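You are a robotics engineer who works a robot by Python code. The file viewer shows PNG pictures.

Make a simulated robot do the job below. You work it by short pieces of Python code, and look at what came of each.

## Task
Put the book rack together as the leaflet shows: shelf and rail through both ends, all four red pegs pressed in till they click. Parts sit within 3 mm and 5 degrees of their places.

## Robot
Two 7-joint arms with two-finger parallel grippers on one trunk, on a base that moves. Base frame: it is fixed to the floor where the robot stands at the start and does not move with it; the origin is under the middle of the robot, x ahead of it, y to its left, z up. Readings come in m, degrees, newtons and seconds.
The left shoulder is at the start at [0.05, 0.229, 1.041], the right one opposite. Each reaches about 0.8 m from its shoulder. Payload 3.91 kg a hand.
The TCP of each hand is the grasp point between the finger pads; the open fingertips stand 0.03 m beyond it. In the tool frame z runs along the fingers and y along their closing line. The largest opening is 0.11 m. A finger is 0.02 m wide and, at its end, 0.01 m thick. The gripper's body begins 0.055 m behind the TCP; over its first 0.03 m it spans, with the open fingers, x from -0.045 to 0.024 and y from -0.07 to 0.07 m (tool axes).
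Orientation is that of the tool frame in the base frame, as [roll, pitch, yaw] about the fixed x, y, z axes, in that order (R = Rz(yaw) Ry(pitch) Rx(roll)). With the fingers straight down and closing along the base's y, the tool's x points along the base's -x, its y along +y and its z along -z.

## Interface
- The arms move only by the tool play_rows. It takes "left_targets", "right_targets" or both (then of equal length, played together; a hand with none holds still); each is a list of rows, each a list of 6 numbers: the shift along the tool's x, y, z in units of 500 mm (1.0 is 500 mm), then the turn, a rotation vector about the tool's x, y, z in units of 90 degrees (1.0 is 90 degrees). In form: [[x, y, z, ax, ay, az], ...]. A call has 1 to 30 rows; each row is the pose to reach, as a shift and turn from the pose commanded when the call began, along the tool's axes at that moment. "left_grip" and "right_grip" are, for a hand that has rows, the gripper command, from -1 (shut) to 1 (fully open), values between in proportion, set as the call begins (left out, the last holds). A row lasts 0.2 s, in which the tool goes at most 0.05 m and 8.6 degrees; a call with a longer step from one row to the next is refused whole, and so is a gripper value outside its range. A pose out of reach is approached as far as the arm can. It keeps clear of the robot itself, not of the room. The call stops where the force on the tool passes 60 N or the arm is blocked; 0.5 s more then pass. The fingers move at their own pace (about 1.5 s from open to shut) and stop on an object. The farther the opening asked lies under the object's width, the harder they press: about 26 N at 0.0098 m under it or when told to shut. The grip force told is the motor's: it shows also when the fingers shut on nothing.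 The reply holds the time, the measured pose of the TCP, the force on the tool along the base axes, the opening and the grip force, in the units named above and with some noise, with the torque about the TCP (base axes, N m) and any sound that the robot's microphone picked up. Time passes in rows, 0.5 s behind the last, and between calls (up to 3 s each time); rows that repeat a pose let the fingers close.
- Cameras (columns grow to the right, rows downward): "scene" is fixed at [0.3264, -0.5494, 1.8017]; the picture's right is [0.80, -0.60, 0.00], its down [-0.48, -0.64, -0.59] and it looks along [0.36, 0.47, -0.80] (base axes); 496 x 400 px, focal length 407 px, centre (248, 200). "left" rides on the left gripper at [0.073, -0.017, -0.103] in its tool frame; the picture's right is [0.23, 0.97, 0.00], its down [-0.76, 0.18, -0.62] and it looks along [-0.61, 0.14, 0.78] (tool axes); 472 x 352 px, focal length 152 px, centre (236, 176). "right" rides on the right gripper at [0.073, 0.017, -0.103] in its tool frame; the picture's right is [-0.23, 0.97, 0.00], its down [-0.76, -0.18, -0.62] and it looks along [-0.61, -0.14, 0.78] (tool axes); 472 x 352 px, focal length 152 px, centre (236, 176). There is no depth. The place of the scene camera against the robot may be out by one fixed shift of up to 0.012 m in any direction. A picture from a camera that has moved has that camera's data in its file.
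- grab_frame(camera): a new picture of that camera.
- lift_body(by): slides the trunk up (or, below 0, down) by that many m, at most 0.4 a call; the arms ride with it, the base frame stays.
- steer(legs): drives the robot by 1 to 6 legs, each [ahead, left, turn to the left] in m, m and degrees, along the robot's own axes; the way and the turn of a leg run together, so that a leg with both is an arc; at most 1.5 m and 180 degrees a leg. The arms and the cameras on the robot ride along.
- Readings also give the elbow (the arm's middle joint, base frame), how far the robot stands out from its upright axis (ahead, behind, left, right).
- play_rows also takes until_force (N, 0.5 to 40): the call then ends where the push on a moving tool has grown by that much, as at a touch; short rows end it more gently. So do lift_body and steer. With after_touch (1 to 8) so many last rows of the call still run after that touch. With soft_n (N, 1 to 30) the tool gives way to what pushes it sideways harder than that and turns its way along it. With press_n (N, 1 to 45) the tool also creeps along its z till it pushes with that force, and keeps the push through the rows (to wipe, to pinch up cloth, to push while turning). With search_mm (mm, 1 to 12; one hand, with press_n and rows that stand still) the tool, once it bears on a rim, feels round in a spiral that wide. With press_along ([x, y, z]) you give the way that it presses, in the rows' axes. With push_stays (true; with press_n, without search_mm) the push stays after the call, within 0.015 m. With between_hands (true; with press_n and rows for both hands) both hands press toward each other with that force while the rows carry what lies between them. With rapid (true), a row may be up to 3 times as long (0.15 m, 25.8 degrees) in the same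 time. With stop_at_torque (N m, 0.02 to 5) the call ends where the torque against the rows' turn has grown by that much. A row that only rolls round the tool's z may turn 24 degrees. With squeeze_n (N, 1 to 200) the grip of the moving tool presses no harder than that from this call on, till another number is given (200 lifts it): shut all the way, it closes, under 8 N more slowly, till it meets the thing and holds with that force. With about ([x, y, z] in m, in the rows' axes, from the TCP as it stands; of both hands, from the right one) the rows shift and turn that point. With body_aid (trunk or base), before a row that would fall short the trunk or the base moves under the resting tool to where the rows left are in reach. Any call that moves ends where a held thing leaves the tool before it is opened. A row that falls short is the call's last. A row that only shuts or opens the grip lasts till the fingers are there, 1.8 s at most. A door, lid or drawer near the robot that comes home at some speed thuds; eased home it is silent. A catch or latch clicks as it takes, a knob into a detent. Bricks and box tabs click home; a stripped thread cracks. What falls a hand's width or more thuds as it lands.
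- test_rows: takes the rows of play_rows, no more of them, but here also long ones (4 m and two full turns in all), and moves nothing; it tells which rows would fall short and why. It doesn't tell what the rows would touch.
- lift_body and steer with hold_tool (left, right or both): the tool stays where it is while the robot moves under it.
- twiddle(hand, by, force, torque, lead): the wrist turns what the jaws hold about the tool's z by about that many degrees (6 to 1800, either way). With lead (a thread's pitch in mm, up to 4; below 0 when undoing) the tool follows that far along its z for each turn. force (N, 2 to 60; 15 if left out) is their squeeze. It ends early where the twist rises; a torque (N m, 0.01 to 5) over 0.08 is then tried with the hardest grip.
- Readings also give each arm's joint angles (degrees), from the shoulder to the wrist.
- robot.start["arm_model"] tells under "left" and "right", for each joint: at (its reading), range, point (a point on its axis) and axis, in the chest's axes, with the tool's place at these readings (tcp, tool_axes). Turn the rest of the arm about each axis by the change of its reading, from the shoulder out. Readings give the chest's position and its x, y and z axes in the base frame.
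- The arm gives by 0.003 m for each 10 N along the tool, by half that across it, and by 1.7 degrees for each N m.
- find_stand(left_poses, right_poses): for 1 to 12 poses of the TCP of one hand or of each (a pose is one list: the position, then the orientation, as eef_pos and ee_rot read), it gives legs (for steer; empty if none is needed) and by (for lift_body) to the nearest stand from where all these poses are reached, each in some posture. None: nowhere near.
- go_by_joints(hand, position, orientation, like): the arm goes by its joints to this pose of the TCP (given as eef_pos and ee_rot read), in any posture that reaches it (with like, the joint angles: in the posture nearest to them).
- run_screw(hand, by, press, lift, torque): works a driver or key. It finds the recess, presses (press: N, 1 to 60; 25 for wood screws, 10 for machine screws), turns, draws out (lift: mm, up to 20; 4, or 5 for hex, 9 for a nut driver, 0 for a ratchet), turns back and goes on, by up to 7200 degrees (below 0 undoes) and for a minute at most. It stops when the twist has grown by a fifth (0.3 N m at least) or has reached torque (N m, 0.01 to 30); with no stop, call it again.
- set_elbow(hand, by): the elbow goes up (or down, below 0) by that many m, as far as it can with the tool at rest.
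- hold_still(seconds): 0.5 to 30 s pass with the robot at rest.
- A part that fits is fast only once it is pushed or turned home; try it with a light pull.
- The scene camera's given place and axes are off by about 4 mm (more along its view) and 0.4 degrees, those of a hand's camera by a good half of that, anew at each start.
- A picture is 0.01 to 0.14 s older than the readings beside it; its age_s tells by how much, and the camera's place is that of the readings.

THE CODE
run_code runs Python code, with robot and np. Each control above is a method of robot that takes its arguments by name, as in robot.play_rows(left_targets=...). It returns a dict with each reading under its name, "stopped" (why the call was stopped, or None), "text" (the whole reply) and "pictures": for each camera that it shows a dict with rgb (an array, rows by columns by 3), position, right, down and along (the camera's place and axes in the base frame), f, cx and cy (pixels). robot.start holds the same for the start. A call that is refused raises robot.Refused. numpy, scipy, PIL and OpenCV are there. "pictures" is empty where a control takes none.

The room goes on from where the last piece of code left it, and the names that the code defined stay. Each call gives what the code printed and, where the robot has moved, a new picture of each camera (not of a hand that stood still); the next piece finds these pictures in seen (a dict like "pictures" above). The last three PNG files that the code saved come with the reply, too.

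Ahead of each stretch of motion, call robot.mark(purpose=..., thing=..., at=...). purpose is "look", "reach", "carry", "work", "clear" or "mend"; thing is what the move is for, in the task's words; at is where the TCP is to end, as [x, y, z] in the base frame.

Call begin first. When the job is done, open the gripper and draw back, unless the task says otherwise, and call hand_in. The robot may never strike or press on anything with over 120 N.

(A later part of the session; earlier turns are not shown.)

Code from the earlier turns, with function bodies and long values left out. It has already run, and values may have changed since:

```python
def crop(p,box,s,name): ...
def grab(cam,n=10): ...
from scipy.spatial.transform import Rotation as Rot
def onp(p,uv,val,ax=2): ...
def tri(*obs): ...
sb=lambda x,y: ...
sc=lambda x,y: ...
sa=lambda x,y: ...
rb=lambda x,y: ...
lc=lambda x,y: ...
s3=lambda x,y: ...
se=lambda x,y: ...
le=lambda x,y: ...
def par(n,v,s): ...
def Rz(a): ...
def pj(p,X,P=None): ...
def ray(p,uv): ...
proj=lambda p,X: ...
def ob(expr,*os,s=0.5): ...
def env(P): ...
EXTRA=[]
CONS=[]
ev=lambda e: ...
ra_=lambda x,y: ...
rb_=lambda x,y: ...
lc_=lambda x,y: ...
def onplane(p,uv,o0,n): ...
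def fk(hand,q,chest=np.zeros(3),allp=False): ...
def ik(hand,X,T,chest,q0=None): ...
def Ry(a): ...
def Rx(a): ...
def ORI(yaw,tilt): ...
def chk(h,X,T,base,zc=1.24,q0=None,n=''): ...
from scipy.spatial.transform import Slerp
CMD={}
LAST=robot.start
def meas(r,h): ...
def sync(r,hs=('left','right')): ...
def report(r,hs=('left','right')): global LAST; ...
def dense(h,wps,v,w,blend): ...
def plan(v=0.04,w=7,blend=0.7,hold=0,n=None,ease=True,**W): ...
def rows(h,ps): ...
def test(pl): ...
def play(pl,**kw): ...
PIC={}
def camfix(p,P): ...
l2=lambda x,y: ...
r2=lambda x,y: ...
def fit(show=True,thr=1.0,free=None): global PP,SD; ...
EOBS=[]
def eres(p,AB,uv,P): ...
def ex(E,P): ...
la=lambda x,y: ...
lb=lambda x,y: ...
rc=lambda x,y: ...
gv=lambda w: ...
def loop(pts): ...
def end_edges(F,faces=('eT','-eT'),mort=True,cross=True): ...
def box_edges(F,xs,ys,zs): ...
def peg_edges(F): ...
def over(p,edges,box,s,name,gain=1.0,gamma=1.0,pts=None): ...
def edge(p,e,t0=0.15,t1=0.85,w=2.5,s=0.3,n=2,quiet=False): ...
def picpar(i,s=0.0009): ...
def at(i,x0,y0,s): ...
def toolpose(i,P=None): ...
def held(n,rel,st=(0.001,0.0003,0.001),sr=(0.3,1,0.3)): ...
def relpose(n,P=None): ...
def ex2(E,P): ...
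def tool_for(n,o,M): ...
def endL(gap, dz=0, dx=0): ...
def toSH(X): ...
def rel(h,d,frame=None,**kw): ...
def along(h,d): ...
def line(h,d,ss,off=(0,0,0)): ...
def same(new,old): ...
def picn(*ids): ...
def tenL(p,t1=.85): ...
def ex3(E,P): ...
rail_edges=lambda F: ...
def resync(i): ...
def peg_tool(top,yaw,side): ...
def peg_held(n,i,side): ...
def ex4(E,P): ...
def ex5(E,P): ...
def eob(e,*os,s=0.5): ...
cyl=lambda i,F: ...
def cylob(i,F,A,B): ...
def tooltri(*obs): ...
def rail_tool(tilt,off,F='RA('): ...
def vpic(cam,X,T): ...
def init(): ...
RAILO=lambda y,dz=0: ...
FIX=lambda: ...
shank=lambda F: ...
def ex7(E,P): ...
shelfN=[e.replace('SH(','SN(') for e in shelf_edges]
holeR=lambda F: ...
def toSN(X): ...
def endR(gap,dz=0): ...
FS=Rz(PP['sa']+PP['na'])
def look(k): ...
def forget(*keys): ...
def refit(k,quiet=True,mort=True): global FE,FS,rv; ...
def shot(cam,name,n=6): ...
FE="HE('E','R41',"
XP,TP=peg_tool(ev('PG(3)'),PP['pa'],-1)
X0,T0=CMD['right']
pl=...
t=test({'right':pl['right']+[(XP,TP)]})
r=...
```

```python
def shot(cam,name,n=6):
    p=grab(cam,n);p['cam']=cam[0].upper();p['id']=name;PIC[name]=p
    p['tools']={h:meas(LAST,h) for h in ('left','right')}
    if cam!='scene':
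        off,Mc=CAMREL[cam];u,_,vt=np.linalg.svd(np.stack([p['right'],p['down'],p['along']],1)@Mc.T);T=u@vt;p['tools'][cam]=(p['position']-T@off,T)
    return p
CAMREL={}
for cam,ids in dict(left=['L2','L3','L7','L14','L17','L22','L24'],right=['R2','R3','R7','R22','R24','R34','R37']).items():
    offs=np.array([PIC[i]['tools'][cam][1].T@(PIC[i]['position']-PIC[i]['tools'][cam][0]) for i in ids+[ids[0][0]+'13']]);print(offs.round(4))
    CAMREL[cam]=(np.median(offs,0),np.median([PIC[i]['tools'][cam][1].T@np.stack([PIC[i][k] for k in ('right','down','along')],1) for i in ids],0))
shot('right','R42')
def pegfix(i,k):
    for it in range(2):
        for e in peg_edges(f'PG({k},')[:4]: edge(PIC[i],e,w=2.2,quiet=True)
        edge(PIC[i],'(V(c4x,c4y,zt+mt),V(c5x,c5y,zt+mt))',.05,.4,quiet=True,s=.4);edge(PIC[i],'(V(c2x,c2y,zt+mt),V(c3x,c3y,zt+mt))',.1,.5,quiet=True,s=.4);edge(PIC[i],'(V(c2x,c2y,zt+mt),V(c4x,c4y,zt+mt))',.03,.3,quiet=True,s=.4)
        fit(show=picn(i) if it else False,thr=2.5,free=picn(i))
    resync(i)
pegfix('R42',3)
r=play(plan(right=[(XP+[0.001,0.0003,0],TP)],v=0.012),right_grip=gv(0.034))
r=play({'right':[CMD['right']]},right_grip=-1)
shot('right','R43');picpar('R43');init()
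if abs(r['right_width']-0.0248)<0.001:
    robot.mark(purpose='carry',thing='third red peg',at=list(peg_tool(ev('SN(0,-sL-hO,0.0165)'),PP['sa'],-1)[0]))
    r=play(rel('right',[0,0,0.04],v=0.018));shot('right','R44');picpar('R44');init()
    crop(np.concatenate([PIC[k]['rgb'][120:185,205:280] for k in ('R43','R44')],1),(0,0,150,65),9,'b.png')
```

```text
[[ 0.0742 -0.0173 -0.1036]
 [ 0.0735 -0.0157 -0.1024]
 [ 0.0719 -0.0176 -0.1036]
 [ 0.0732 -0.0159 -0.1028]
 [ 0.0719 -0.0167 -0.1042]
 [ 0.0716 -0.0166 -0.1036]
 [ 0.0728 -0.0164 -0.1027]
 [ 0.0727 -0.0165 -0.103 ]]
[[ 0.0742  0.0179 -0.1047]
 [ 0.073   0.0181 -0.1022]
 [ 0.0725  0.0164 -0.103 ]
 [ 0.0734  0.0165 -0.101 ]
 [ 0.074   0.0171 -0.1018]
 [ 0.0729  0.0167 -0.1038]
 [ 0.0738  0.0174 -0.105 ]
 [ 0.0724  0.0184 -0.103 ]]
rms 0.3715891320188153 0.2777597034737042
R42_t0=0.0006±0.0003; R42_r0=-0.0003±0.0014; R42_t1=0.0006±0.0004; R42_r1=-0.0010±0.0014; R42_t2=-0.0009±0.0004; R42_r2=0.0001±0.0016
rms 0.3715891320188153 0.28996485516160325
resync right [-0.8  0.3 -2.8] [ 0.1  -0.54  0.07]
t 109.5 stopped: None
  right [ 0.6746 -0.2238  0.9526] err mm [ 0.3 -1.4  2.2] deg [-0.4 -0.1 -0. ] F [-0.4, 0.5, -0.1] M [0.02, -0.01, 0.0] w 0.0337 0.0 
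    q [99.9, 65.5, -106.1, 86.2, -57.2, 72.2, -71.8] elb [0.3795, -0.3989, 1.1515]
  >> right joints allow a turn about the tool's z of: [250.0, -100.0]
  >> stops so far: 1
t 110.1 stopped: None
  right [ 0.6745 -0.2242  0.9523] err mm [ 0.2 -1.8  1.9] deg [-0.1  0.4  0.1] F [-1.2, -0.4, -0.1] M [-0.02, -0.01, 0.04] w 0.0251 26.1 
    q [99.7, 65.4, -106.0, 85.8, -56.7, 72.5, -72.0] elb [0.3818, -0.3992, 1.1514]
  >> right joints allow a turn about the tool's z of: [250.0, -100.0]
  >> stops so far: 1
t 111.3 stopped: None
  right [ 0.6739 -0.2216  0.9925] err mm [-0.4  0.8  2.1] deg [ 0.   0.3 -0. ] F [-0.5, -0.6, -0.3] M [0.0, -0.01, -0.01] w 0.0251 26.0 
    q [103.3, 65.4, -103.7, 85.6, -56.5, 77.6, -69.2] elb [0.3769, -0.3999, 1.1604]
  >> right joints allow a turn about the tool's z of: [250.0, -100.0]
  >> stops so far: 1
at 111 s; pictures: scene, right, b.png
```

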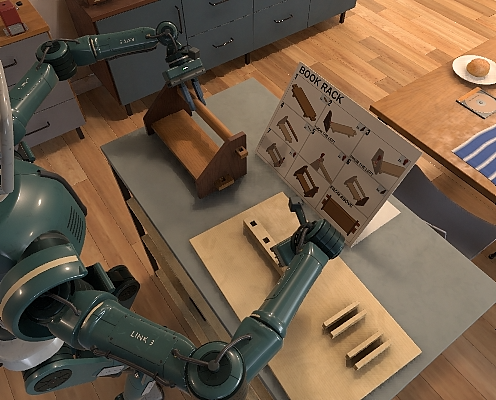

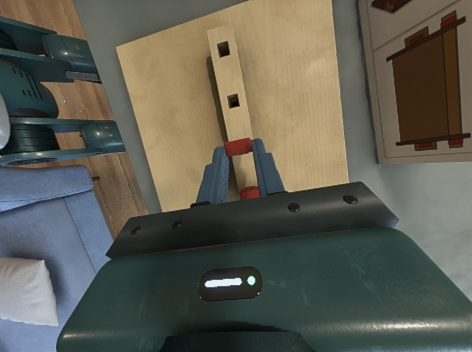

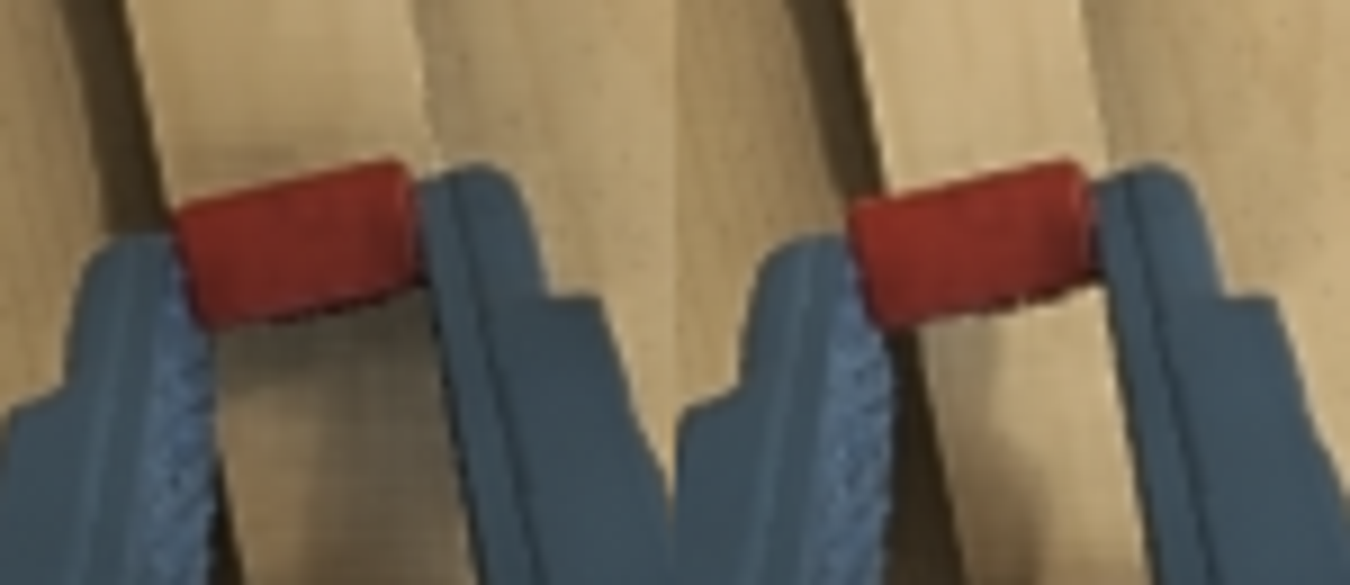

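```python
def peg_in(n,i,z):
    peg_held(n,i,-1);CONS.append((compile(f"PZ('{n}',-1)+{z}",'c','eval'),0.0001));fit(show=False,thr=3,free=[f'{n}{a}{k}' for a in 'tr' for k in range(3)]);print(ORI(-90,-30)@relpose(n)[0])
print(PIC['R43']['tools']['right'][0],PIC['R44']['tools']['right'][0])
peg_in('F','R44',0.0175)
PP['ny']=0.006;par('ny',.006,.003);PP['na']=0;FS=Rz(PP['sa'])
CMD['right']=(CMD['right'][0]+[0,-0.0005,0.0015],Slerp([0,1],Rot.from_matrix([CMD['right'][1],meas(LAST,'right')[1]]))(.7).as_matrix())
X,T=tool_for('F',ev('SN(0,-sL-hO-0.016,0.0465+0.012)'),FS);X0,T0=CMD['right']
pl=plan(right=[(X0+[0.003,0.04,0.022],T0),(X+[-0.003,-0.04,0.015],T),(X,T)],blend=0.5)
t=test(pl)
if 'every row' in t['text']:
    r=play(pl);look(45)
    for n,v,s in [('b1x',0,.001),('b1y',0,.002),('b1z',0,.0005),('b1r',0,.02),('b1w',0,.01)]: par(n,v,s)
    def ex8(E,P):
        o=E['SN'](-P['m1x']+P['b1x'],-P['sL']-0.007+P['b1y'],-0.006+P['b1z']);M=Rz(P['sa']+P['na']+P['b1w'])@Rx(P['b1r'])
        E['ER']=lambda x,y,z:o+M@np.array([x,y,z-P['m1z']])
    EXTRA.append(ex8);init()
    over(PIC['R45'],end_edges('ER(',mort=False)+shelfN+peg_edges("HE('F','R45',")+rail_edges('RQ('),(160,50,390,200),6,'a.png',gamma=.7)
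    over(PIC['R45'],[],(200,105,280,175),14,'b.png',gamma=.6)
```

```text
[ 0.6728 -0.2238  0.9517] [ 0.675  -0.2231  0.9917]
rms 0.3715891320188153 0.2925152787384055
R44 (HE('F','R44',-pL,-pW,0),HE('F','R44',pL,-pW,0)) [(0.4, 59), (0.8, 121)]
R44 (HE('F','R44',pL,-pW,0),HE('F','R44',pL,pW,0)) [(0.2, 38), (0.1, 26)]
R44 (HE('F','R44',pL,pW,0),HE('F','R44',-pL,pW,0)) [(0.5, 126), (0.4, 98)]
R44 (HE('F','R44',-pL,pW,0),HE('F','R44',-pL,-pW,0)) [(0.2, 51), (0.2, 63)]
rms 0.3715891320188153 0.2925442943864244
F head top from TCP (peg axes, mm) [ -0.4  18.  -14.1]
rms 0.3715891320188153 0.29924304843733013
[-0.0007  0.0182 -0.0175]
rows [9] every row is in reach
t 113.5 stopped: None
  right [0.7026 0.0503 0.9999] err mm [ 0.4  1.9 -0.4] deg [-0.   0.   0.2] F [0.0, -0.5, 0.4] M [0.0, 0.02, -0.02] w 0.0251 26.5 
    q [102.9, 31.5, -103.2, 85.6, -58.5, 61.2, -42.6] elb [0.5029, -0.2724, 1.1879]
  >> right joints allow a turn about the tool's z of: [240.0, -130.0]
  >> stops so far: 1
at 114 s; pictures: scene, right, a.png, b.png
```

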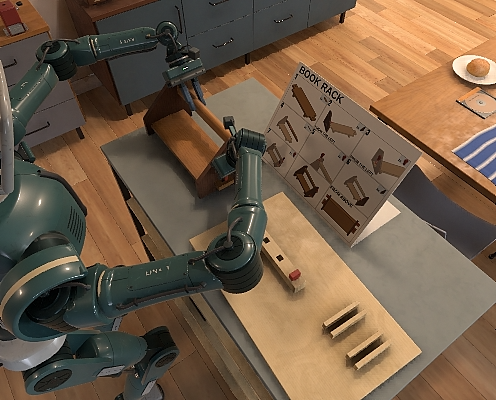

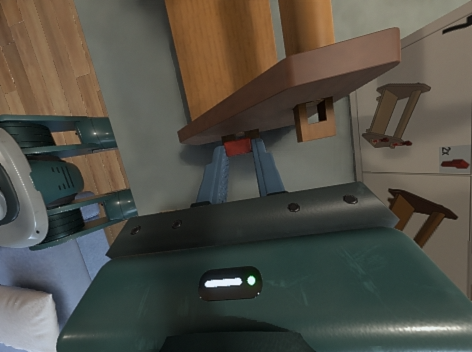

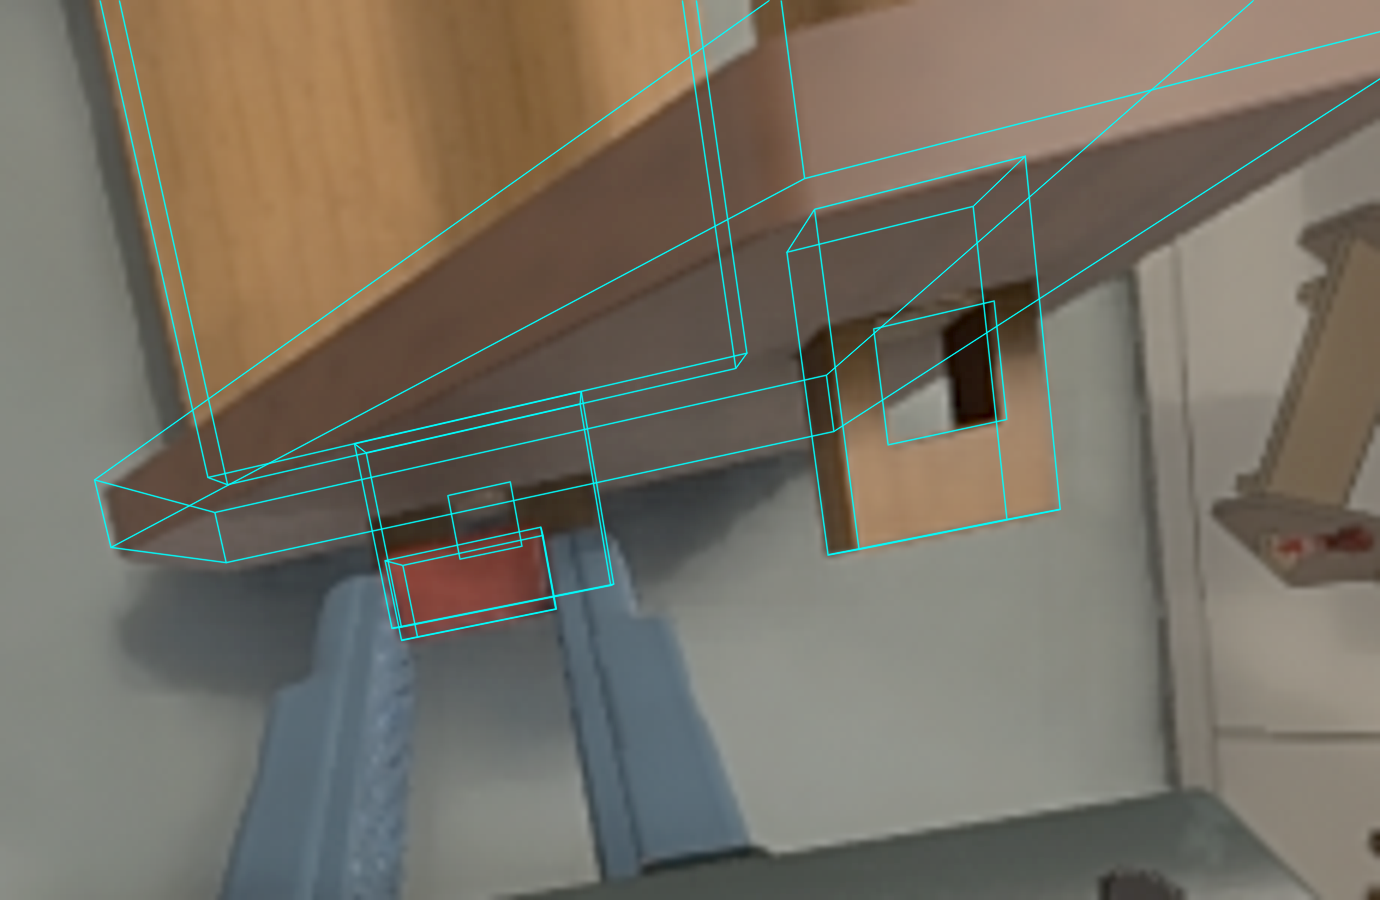

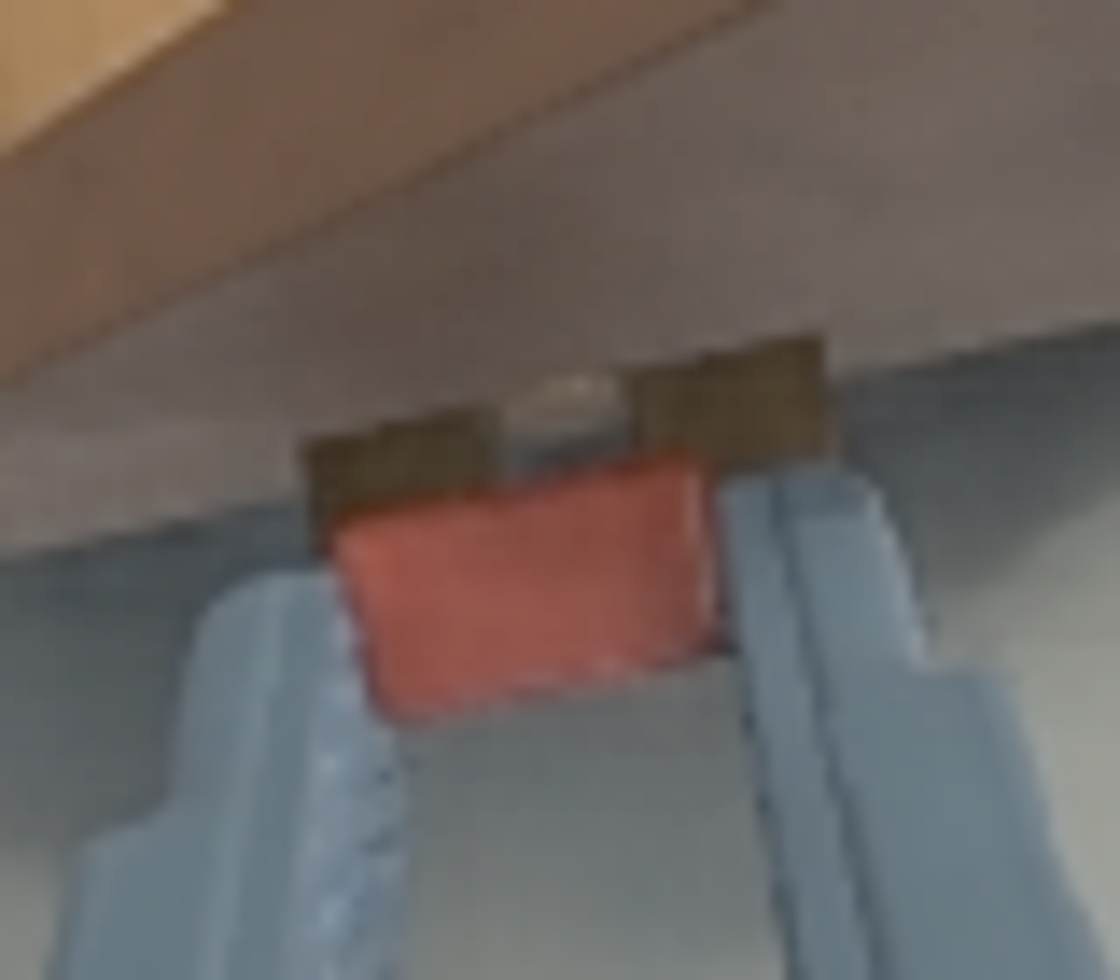

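```python
a=at('R45',160,50,6);b=at('R45',200,105,14);s=at('S42',130,60,8)
ob('SN(0,-sL-hO)',s(745,953));ob('SN(-tW,-sL-tL)',s(711,1023));ob('SN(tW,-sL-tL)',s(833,956));ob('SN(sW,sL)',s(424,393));ob('SN(-sW,sL)',s(169,515));ob('RQ(0,-sL-hO)',s(886,718))
ob('RQ(-rW,-sL-tL)',a(858,547));ob('RQ(rW,-sL-tL)',a(1058,508));ob('ER(m1x-m1w,-eT,m1z+m1h)',b(300,441),s=.7);ob('ER(m1x+m1w,-eT,m1z+m1h)',b(826,330),s=.7)
ob('ER(eX,-eT,eH)',a(785,218),s=1.5);ob('ER(eX,eT,eH)',a(760,42),s=1.5);ob('ER(-eW,-eT,0)',s(563,1112));ob('ER(eW,-eT,0)',s(935,908))
fr_=picn('R45')+['nx','ny','na','qx','qy','qz','qp','qw','b1x','b1y','b1z','b1r','b1w'];fit(show=False,thr=2,free=fr_)
p=PIC['R45']
for it in range(2):
    q=it==0
    edge(p,'(SN(-sW,-sL),SN(-sW,sL))',.06,.45,quiet=q);edge(p,'(SN(sW,-sL),SN(sW,sL))',.22,.45,quiet=q)
    for x in ('tW','-tW'): edge(p,f'(SN({x},-sL),SN({x},-sL-tL))',.42,.62,quiet=q)
    for y in ('eT','-eT'): edge(p,f'(ER(eX,{y},eH),ER(eW,{y},eH))',.15,.8,quiet=q)
    edge(p,'(ER(-eW,eT,eH0),ER(eX,eT,eH))',.2,.9,n=3,quiet=q);edge(p,'(ER(eW,-eT,0),ER(-eW,-eT,0))',.08,.35,quiet=q);edge(p,'(ER(-eW,-eT,0),ER(eW,-eT,0))',.03,.2,quiet=q)
    edge(p,'(ER(m1x+m1w,-eT,m1z+m1h),ER(m1x-m1w,-eT,m1z+m1h))',.06,.3,quiet=q);edge(p,'(ER(m1x-m1w,-eT,m1z+m1h),ER(m1x+m1w,-eT,m1z+m1h))',.06,.3,quiet=q)
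    fit(show=fr_ if it else False,thr=2,free=fr_)
FS=Rz(PP['sa']+PP['na']);zs=PP['zt']+PP['sh']
print('peg top',toSN(ev("HE('F','R45')")),'tip',toSN(ev("HE('F','R45',0,0,-0.047)")),'face',toSN(ev('ER(m1x,-eT,m1z+m1h)')),toSN(ev('ER(m2x,-eT,m2z+m2h)')),'rail hole',toSN(ev('RQ(0,-sL-hO)')))
print([toSN(onp(*b(*q),zs)) for q in [(497,440),(633,410),(305,470),(830,390),(400,422),(730,352)]])
over(PIC['S42'],end_edges('ER(',('-eT',))+shelfN[24:40]+rail_edges('RQ('),(185,120,260,205),13,'b.png',gamma=.5)
```

```text
eres R42 (PG(3,-pL,pW,0),PG(3,-pL,-pW,0)) [ 1.6 -0.8]
rms 0.37991033050064604 0.29924304843733013
  eres R42 (PG(3,-pL,pW,0),PG(3,-pL,-pW,0)) [ 1.6 -0.8]
rms 0.38110832321033233 0.2936080334578479
R45 (SN(-sW,-sL),SN(-sW,sL)) [(-0.2, 54), (-0.1, 51)]
R45 (SN(sW,-sL),SN(sW,sL)) [(0.2, 24)]
R45 (SN(tW,-sL),SN(tW,-sL-tL)) [(0.1, 11)]
R45 (SN(-tW,-sL),SN(-tW,-sL-tL)) [(0.0, 24)]
R45 (ER(eX,eT,eH),ER(eW,eT,eH)) [(0.0, 38), (0.1, 71)]
R45 (ER(eX,-eT,eH),ER(eW,-eT,eH)) [(-0.1, 61), (0.1, 55)]
R45 (ER(-eW,eT,eH0),ER(eX,eT,eH)) [(0.2, 45), (0.0, 65), (-0.2, 34)]
R45 (ER(eW,-eT,0),ER(-eW,-eT,0)) [(0.1, 36), (0.1, 34)]
R45 (ER(-eW,-eT,0),ER(eW,-eT,0)) [(-0.1, 34), (-0.1, 33)]
R45 (ER(m1x+m1w,-eT,m1z+m1h),ER(m1x-m1w,-eT,m1z+m1h)) [(-0.1, 40), (-0.1, 37)]
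R45 (ER(m1x-m1w,-eT,m1z+m1h),ER(m1x+m1w,-eT,m1z+m1h)) [(0.1, 34), (0.1, 29)]
qx=0.0000±0.0007; qy=0.0038±0.0007; qz=-0.0000±0.0007; qp=0.0038±0.0055; qw=0.0050±0.0033; nx=0.0001±0.0006; ny=0.0042±0.0008; na=-0.0004±0.0020; R45_t0=0.0009±0.0006; R45_r0=0.0000±0.0016; R45_t1=0.0003±0.0007; R45_r1=0.0003±0.0016; R45_t2=0.0001±0.0005; R45_r2=-0.0001±0.0016; b1x=-0.0001±0.0004; b1y=-0.0005±0.0010; b1z=-0.0001±0.0004; b1r=0.0013±0.0025; b1w=0.0009±0.0033
  eres R42 (PG(3,-pL,pW,0),PG(3,-pL,-pW,0)) [ 1.6 -0.8]
rms 0.38093432235685987 0.2933777145287184
peg top [   0.7 -185.2   58.4] tip [   0.6 -185.2   11.4] face [  -0.1 -164.5    1.6] [  61.8 -164.5   82.6] rail hole [  63.6 -172.4   80.8]
[array([  -5.7, -168. ,    0. ]), array([   7.2, -167.9,    0. ]), array([ -24.2, -167. ,    0. ]), array([  25.2, -169.9,    0. ]), array([ -14.4, -164.5,    0. ]), array([  16.9, -164.7,    0. ])]
at 114 s; pictures: b.png
```

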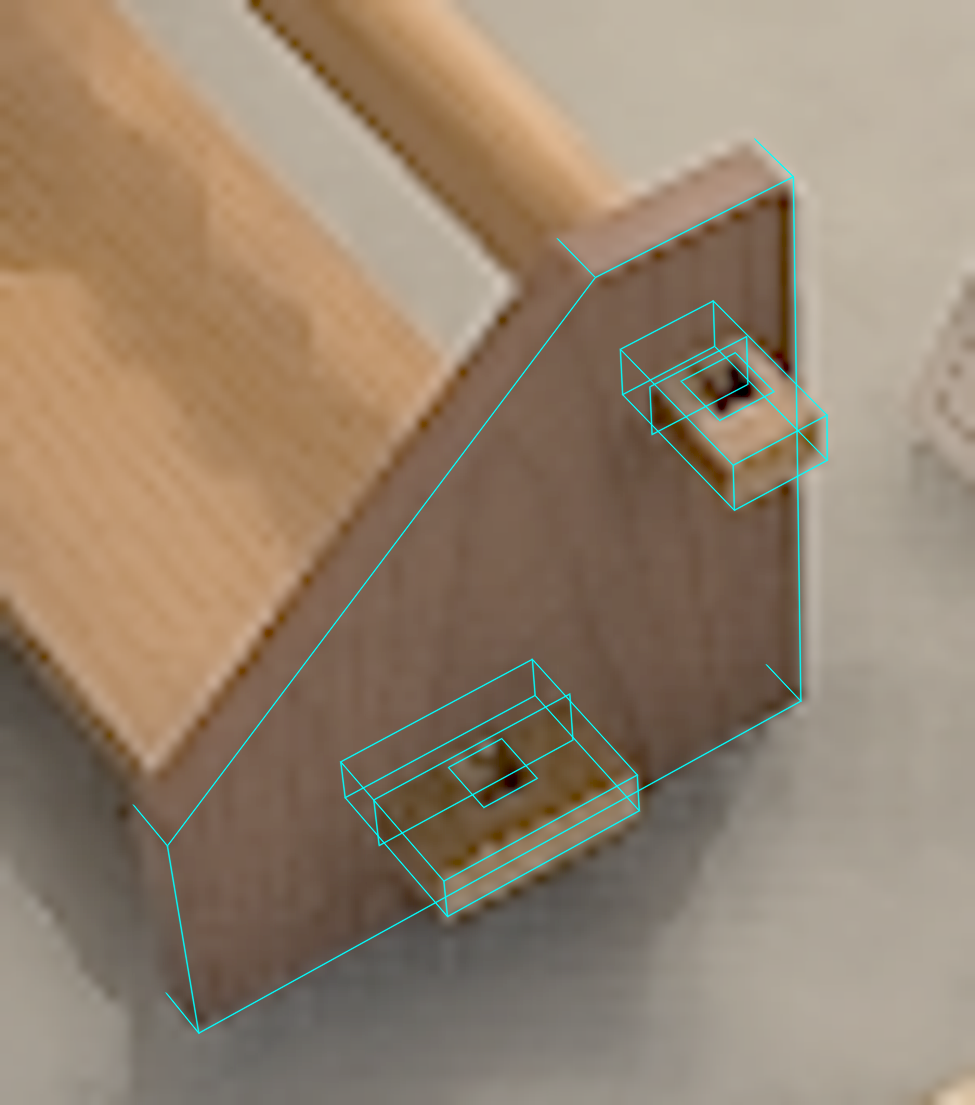

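```python
EOBS[:]=[o for o in EOBS if not(o[2] is PIC['R42'])]
X0,T0=CMD['right'];off=FS@[0,0.0128,0];Z45=toolpose('R45')[0][2]
ps=[(X0+off*.55+[0,0,-.002],T0),(X0+off+[0,0,-.005],T0)]+[(X0+off+[0,0,-s/1000],T0) for s in (8,11,14,17,20,23,26,29,31.5)]
r=play({'right':ps},until_force=6);print('down',(Z45-r['right_eef_pos'][2])*1000);report(r,['left'])
shot('right','R46');over(PIC['R46'],[],(200,105,280,175),11,'b.png',gamma=.6)
```

```text
t 116.2 stopped: None
  right [0.7028 0.0613 0.9707] err mm [0.3 0.1 1.9] deg [ 0.4 -0.1  0.2] F [2.1, 1.7, 2.8] M [0.11, -0.09, 0.01] w 0.0251 25.8 
    q [99.8, 29.9, -104.0, 85.6, -60.7, 57.5, -42.2] elb [0.5114, -0.2614, 1.1745]
  >> right joints allow a turn about the tool's z of: [240.0, -130.0]
  >> stops so far: 1
down 29.500140551738884
t 116.2 stopped: None
  left [0.7696 0.3131 1.0248] err mm [ 0.4  2.9 -0.1] deg [ 0.3 -0.1  0. ] F [0.4, -0.1, 0.2] M [0.07, 0.03, -0.06] w 0.0237 26.5 
    q [97.2, 39.3, -95.3, 59.8, -49.0, 80.1, -73.4] elb [0.483, 0.5152, 1.1618]
  >> right joints allow a turn about the tool's z of: [240.0, -130.0]
  >> stops so far: 1
at 116 s; pictures: scene, right, b.png
```

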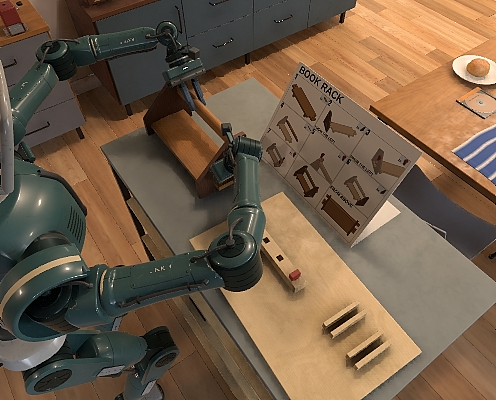

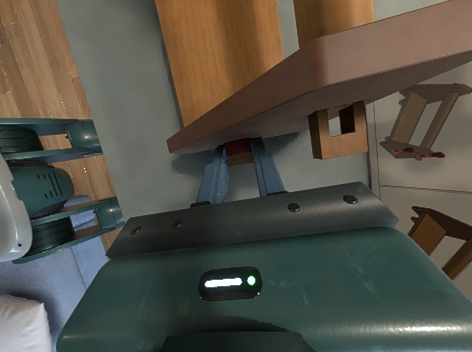

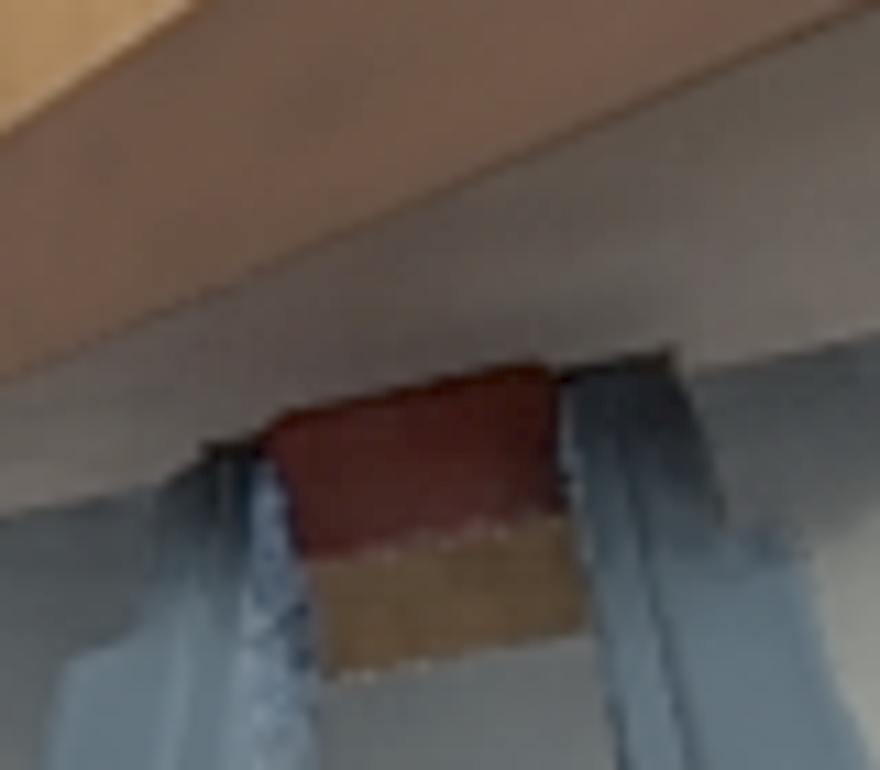

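```python
robot.mark(purpose='work',thing='third red peg',at=list(CMD['right'][0]-[0,0,0.0105]))
r=play(line('right',[0,0,-1],[0]*6,off=(0.0007,0.0006,0)),press_n=22,press_along=along('right',[0,0,-1]));print('down',(Z45-r['right_eef_pos'][2])*1000);report(r,['left'])
shot('right','R47');over(PIC['R47'],[],(200,105,280,175),11,'b.png',gamma=.6)
```

```text
t 117.6 stopped: None
  right [0.7026 0.0619 0.9588] err mm [ -0.6   0.1 -10. ] deg [ 0.7 -0.2  0.2] F [-2.0, -2.9, 19.0] M [0.24, 0.1, 0.09] w 0.025 25.7 
    q [98.2, 29.9, -104.1, 85.2, -61.3, 56.4, -43.0] elb [0.5101, -0.2614, 1.1682]
  >> right joints allow a turn about the tool's z of: [240.0, -130.0]
  >> heard: snap
  >> stops so far: 1
down 41.40014055173891
t 117.6 stopped: None
  left [0.7675 0.3119 1.0239] err mm [-1.7  1.7 -1. ] deg [ 0.4 -0.2  0.1] F [2.4, 1.6, -0.3] M [0.09, -0.02, 0.03] w 0.0237 25.8 
    q [97.1, 39.3, -95.3, 59.8, -49.1, 79.9, -73.4] elb [0.483, 0.5152, 1.1618]
  >> right joints allow a turn about the tool's z of: [240.0, -130.0]
  >> heard: snap
  >> stops so far: 1
at 118 s; pictures: scene, right, b.png
```

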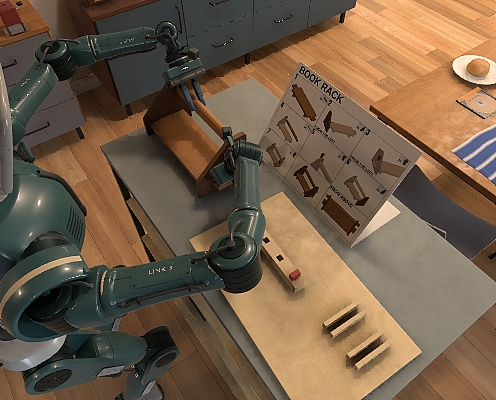

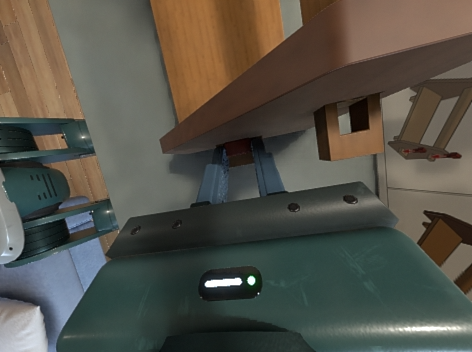

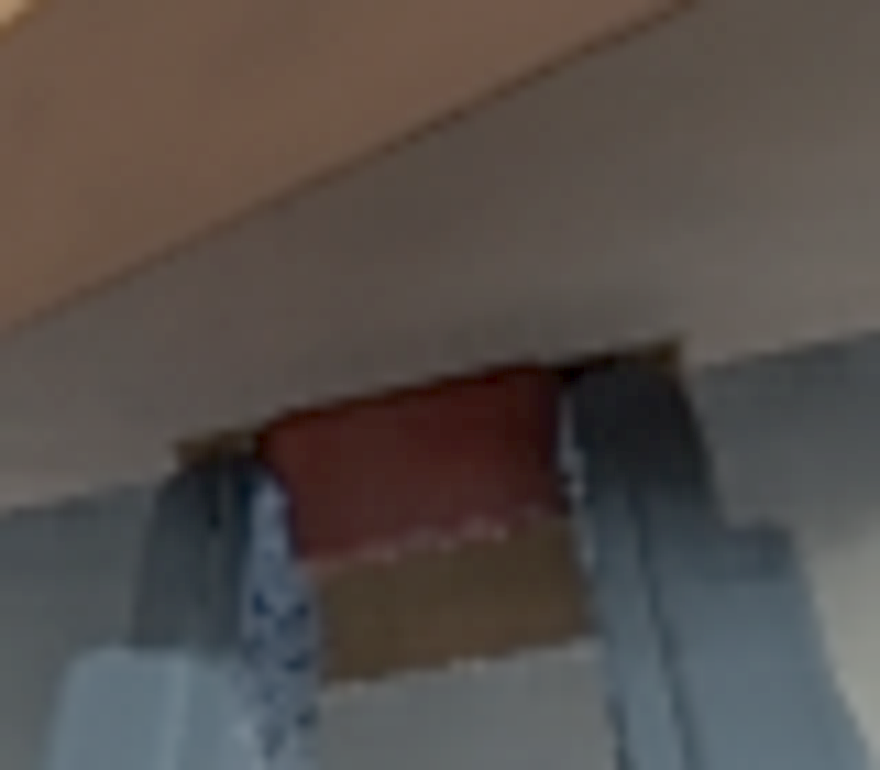

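```python
r=play(line('right',[0,0,1],[6,10.5,12.8,12.8,12.8]));print('down',(Z45-r['right_eef_pos'][2])*1000);report(r,['left'])
```

```text
t 119.1 stopped: None
  right [0.7027 0.0617 0.9597] err mm [  0.1  -0.2 -11.9] deg [-0.   0.   0.1] F [0.9, 1.0, -1.6] M [0.0, -0.04, -0.03] w 0.0248 26.3 
    q [98.7, 29.6, -104.2, 85.2, -61.6, 57.1, -42.3] elb [0.509, -0.2617, 1.1694]
  >> right joints allow a turn about the tool's z of: [240.0, -130.0]
  >> stops so far: 1
down 40.500140551738895
t 119.1 stopped: None
  left [0.7696 0.3123 1.0238] err mm [ 0.4  2.1 -1.1] deg [ 0.3 -0.1  0.3] F [-0.7, -0.9, -1.0] M [0.04, 0.0, -0.03] w 0.0237 25.8 
    q [97.2, 39.3, -95.3, 59.9, -49.0, 80.0, -73.3] elb [0.483, 0.5152, 1.1618]
  >> right joints allow a turn about the tool's z of: [240.0, -130.0]
  >> stops so far: 1
at 119 s; pictures: scene
```

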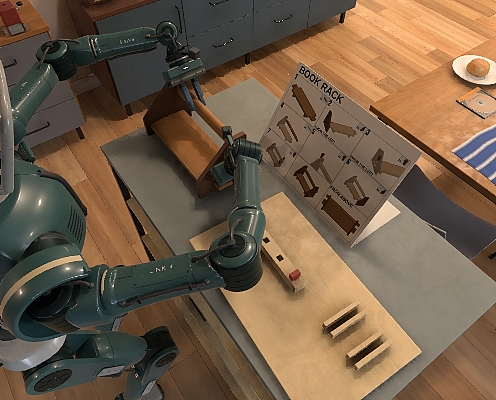

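```python
robot.mark(purpose='clear',thing='third red peg',at=[0.70,0.03,0.995])
r=play({'right':[CMD['right']]},right_grip=gv(0.038));CMD['right']=(0.5*(meas(r,'right')[0]+[0.7027,0.0617,0.9605]),meas(r,'right')[1])
shot('right','R48');over(PIC['R48'],[],(200,105,280,175),9,'c.png',gamma=.6)
XP,TP=peg_tool(ev('PG(4)'),PP['pa'],-1);X0,T0=CMD['right']
pl=plan(right=[(X0+[-0.002,-0.035,0.035],T0),(XP+[0,0.04,0.055],TP),(XP+[0.001,0,0.024],TP)],blend=0.5)
t=test({'right':pl['right']+[(XP,TP)]})
if 'every row' in t['text']:
    robot.mark(purpose='reach',thing='fourth red peg',at=list(XP))
    r=play(pl);look(49);pegfix('R49',4)
    over(PIC['R49'],peg_edges('PG(4,'),(190,110,300,210),8,'a.png',gamma=.8)
    crop(PIC['S49'],(130,60,270,210),7,'b.png')
```

```text
t 119.6 stopped: None
  right [0.7033 0.0612 0.9617] err mm [ 0.7 -0.7 -9.9] deg [-0.   0.   0.2] F [0.1, 0.2, 0.1] M [-0.03, 0.0, -0.03] w 0.0379 0.0 
    q [98.8, 29.6, -104.1, 85.1, -61.5, 57.3, -42.3] elb [0.509, -0.2617, 1.1694]
  >> right joints allow a turn about the tool's z of: [240.0, -130.0]
  >> stops so far: 1
rows [12] every row is in reach
t 122.3 stopped: None
  right [ 0.6701 -0.2826  0.9746] err mm [ 0.4 -0.   0.2] deg [-0.1 -0.1 -0. ] F [0.1, -0.7, -0.1] M [-0.01, -0.02, 0.03] w 0.0379 0.1 
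    q [100.3, 68.9, -102.7, 79.1, -56.5, 80.9, -78.9] elb [0.3624, -0.4079, 1.1488]
  >> right joints allow a turn about the tool's z of: [260.0, -90.0]
  >> stops so far: 1
rms 0.38093432235685987 0.2851832512446402
R49_t0=0.0002±0.0003; R49_r0=0.0000±0.0016; R49_t1=0.0006±0.0004; R49_r1=-0.0014±0.0015; R49_t2=-0.0007±0.0004; R49_r2=-0.0007±0.0017
rms 0.38093432235685987 0.2842473005075514
resync right [-0.7  1.2 -1.1] [-0.18 -0.18  0.07]
at 122 s; pictures: scene, right, c.png, a.png, b.png
```

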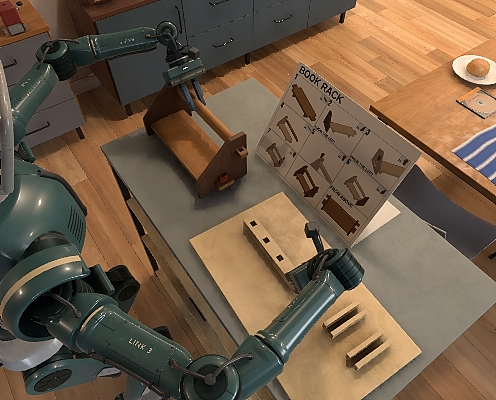

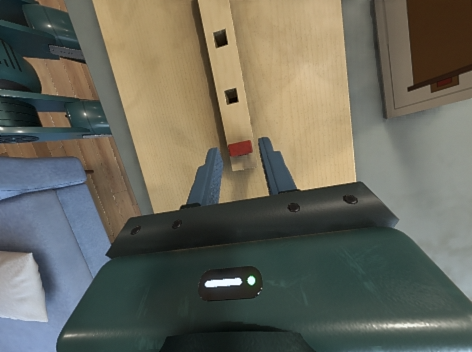

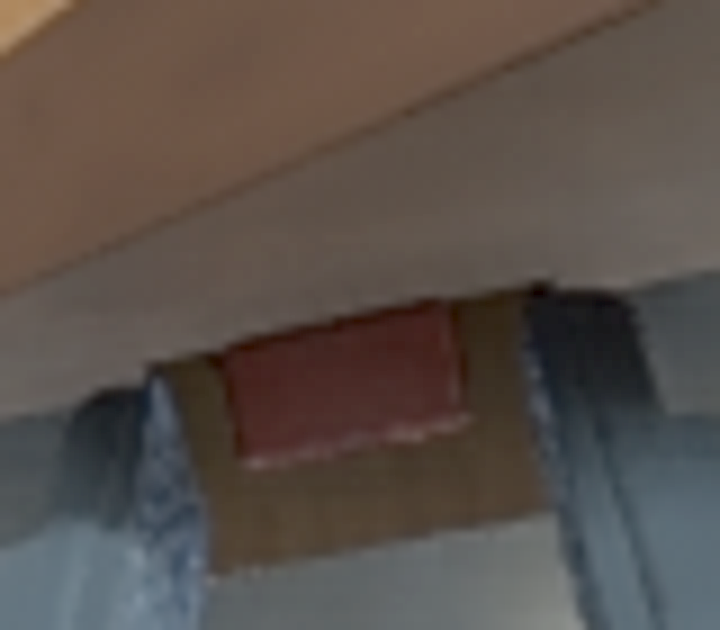

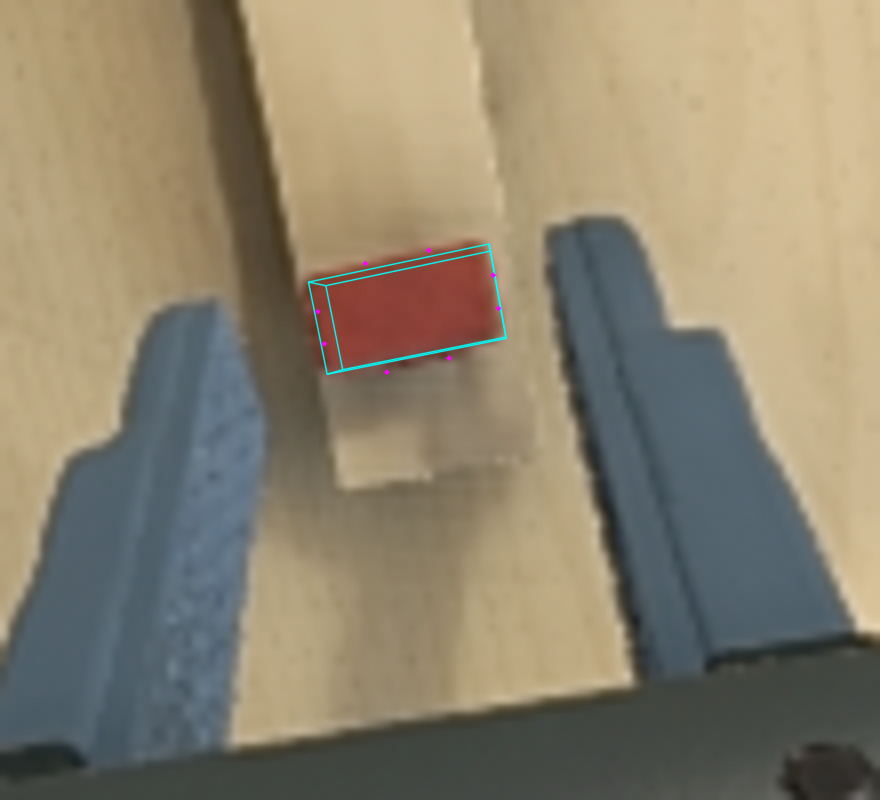

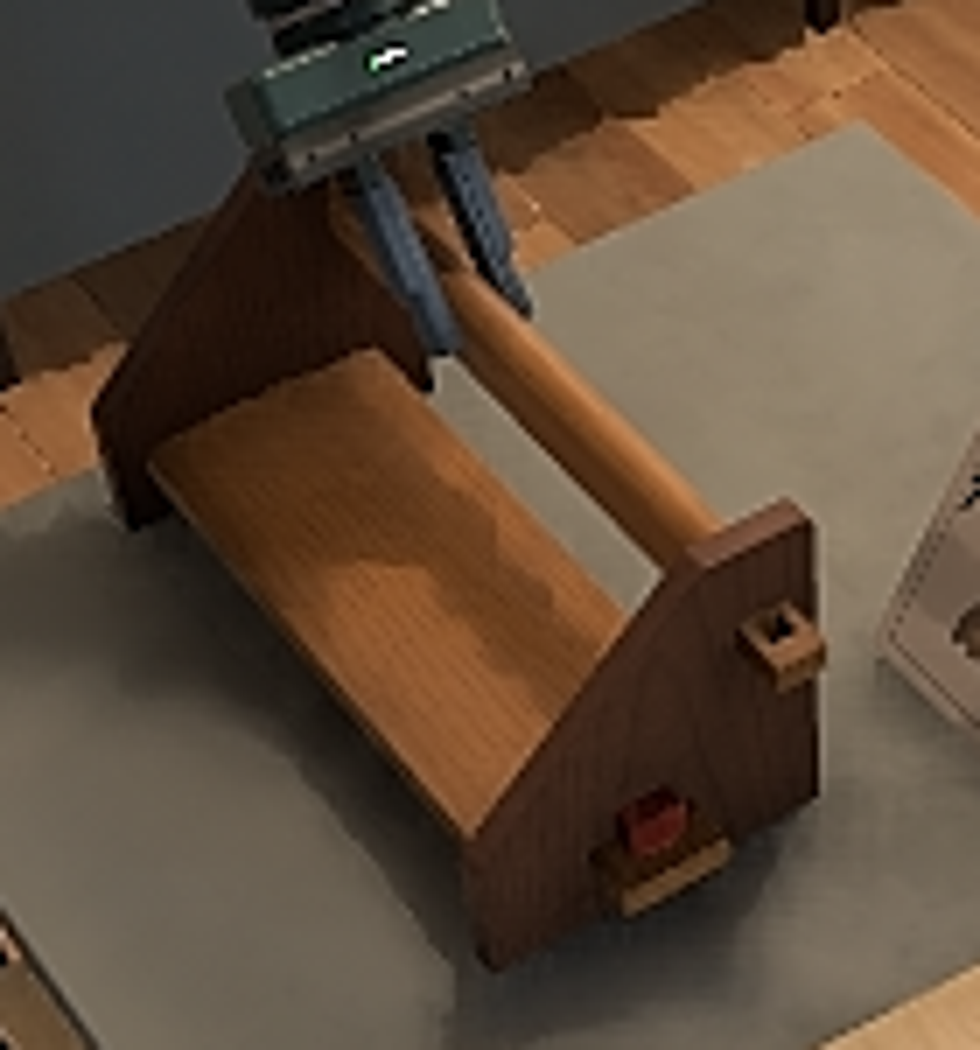

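```python
r=play(plan(right=[(XP+[0.0008,0,0],TP)],v=0.012),right_grip=gv(0.033))
r=play({'right':[CMD['right']]},right_grip=-1)
shot('right','R50');zg=0.5*(r['right_eef_pos'][2]+PIC['R50']['tools']['right'][0][2])-0.0004-ev('PG(4)')[2];print(zg)
if abs(r['right_width']-0.0248)<0.001:
    robot.mark(purpose='carry',thing='fourth red peg',at=list(peg_tool(ev('RQ(0,-sL-hO,0.0165)'),PP['sa'],-1)[0]))
    peg_in('G','R50',round(zg,4))
    X,T=tool_for('G',ev('RQ(0,-sL-hO-0.017,0.0465+0.012)'),FS);X0,T0=CMD['right']
    CMD['right']=(X0+[0,0,0.04],T0);pl=plan(right=[(X0+[0.002,0.012,0.07],T0),(X+[-0.008,-0.05,0.008],T),(X,T)],blend=0.4);CMD['right']=(X0,T0)
    pl['right']=[(X0+[0,0,0.016],T0),(X0+[0,0,0.04],T0)]+pl['right']
    t=test(pl)
    if 'every row' in t['text']:
        r=play(pl);look(51)
        over(PIC['R51'],end_edges('ER(',mort=False)+peg_edges("HE('G','R51',")+rail_edges('RQ('),(195,95,275,170),13,'a.png',gamma=.7)
        over(PIC['R51'],[],(195,95,275,170),13,'b.png',gamma=.6)
```

```text
t 123.1 stopped: None
  right [ 0.67   -0.2831  0.9528] err mm [ 0.5 -0.5  2.4] deg [-0.1 -0.1  0.1] F [0.1, -0.4, -0.5] M [0.01, 0.01, -0.01] w 0.0327 0.1 
    q [97.5, 68.9, -103.1, 78.9, -56.6, 78.4, -80.6] elb [0.3633, -0.4075, 1.1466]
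  >> right joints allow a turn about the tool's z of: [260.0, -90.0]
  >> stops so far: 1
t 123.9 stopped: None
  right [ 0.6698 -0.2831  0.9528] err mm [ 0.3 -0.5  2.4] deg [-0.1  0.  -0.2] F [0.1, -0.2, -0.2] M [-0.01, 0.03, 0.02] w 0.0247 26.2 
    q [97.5, 69.0, -103.1, 79.1, -56.7, 78.2, -80.2] elb [0.3655, -0.4086, 1.1462]
  >> right joints allow a turn about the tool's z of: [260.0, -90.0]
  >> stops so far: 1
0.018674806087130458
rms 0.38093432235685987 0.2959751068164665
R50 (HE('G','R50',-pL,-pW,0),HE('G','R50',pL,-pW,0)) [(1.0, 19), (1.0, 34)]
R50 (HE('G','R50',pL,-pW,0),HE('G','R50',pL,pW,0)) [(0.2, 34), (0.2, 27)]
R50 (HE('G','R50',pL,pW,0),HE('G','R50',-pL,pW,0)) [(0.9, 69), (0.8, 64)]
R50 (HE('G','R50',-pL,pW,0),HE('G','R50',-pL,-pW,0)) [(0.1, 35), (0.1, 53)]
rms 0.38093432235685987 0.29542300174370145
G head top from TCP (peg axes, mm) [ -0.3  17.9 -13.6]
rms 0.38093432235685987 0.30881817457749056
[-0.0007  0.0182 -0.0187]
rows [13] every row is in reach
t 127.0 stopped: None
  right [0.767  0.0427 1.0838] err mm [ 1.3 -1.   1.7] deg [ 0.2 -0.1 -0.2] F [1.6, 0.0, -0.1] M [0.0, 0.0, -0.01] w 0.0247 26.0 
    q [106.8, 21.9, -99.1, 60.4, -51.4, 76.0, -52.3] elb [0.5172, -0.224, 1.2129]
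  >> right joints allow a turn about the tool's z of: [240.0, -120.0]
  >> stops so far: 1
at 127 s; pictures: scene, right, a.png, b.png
```

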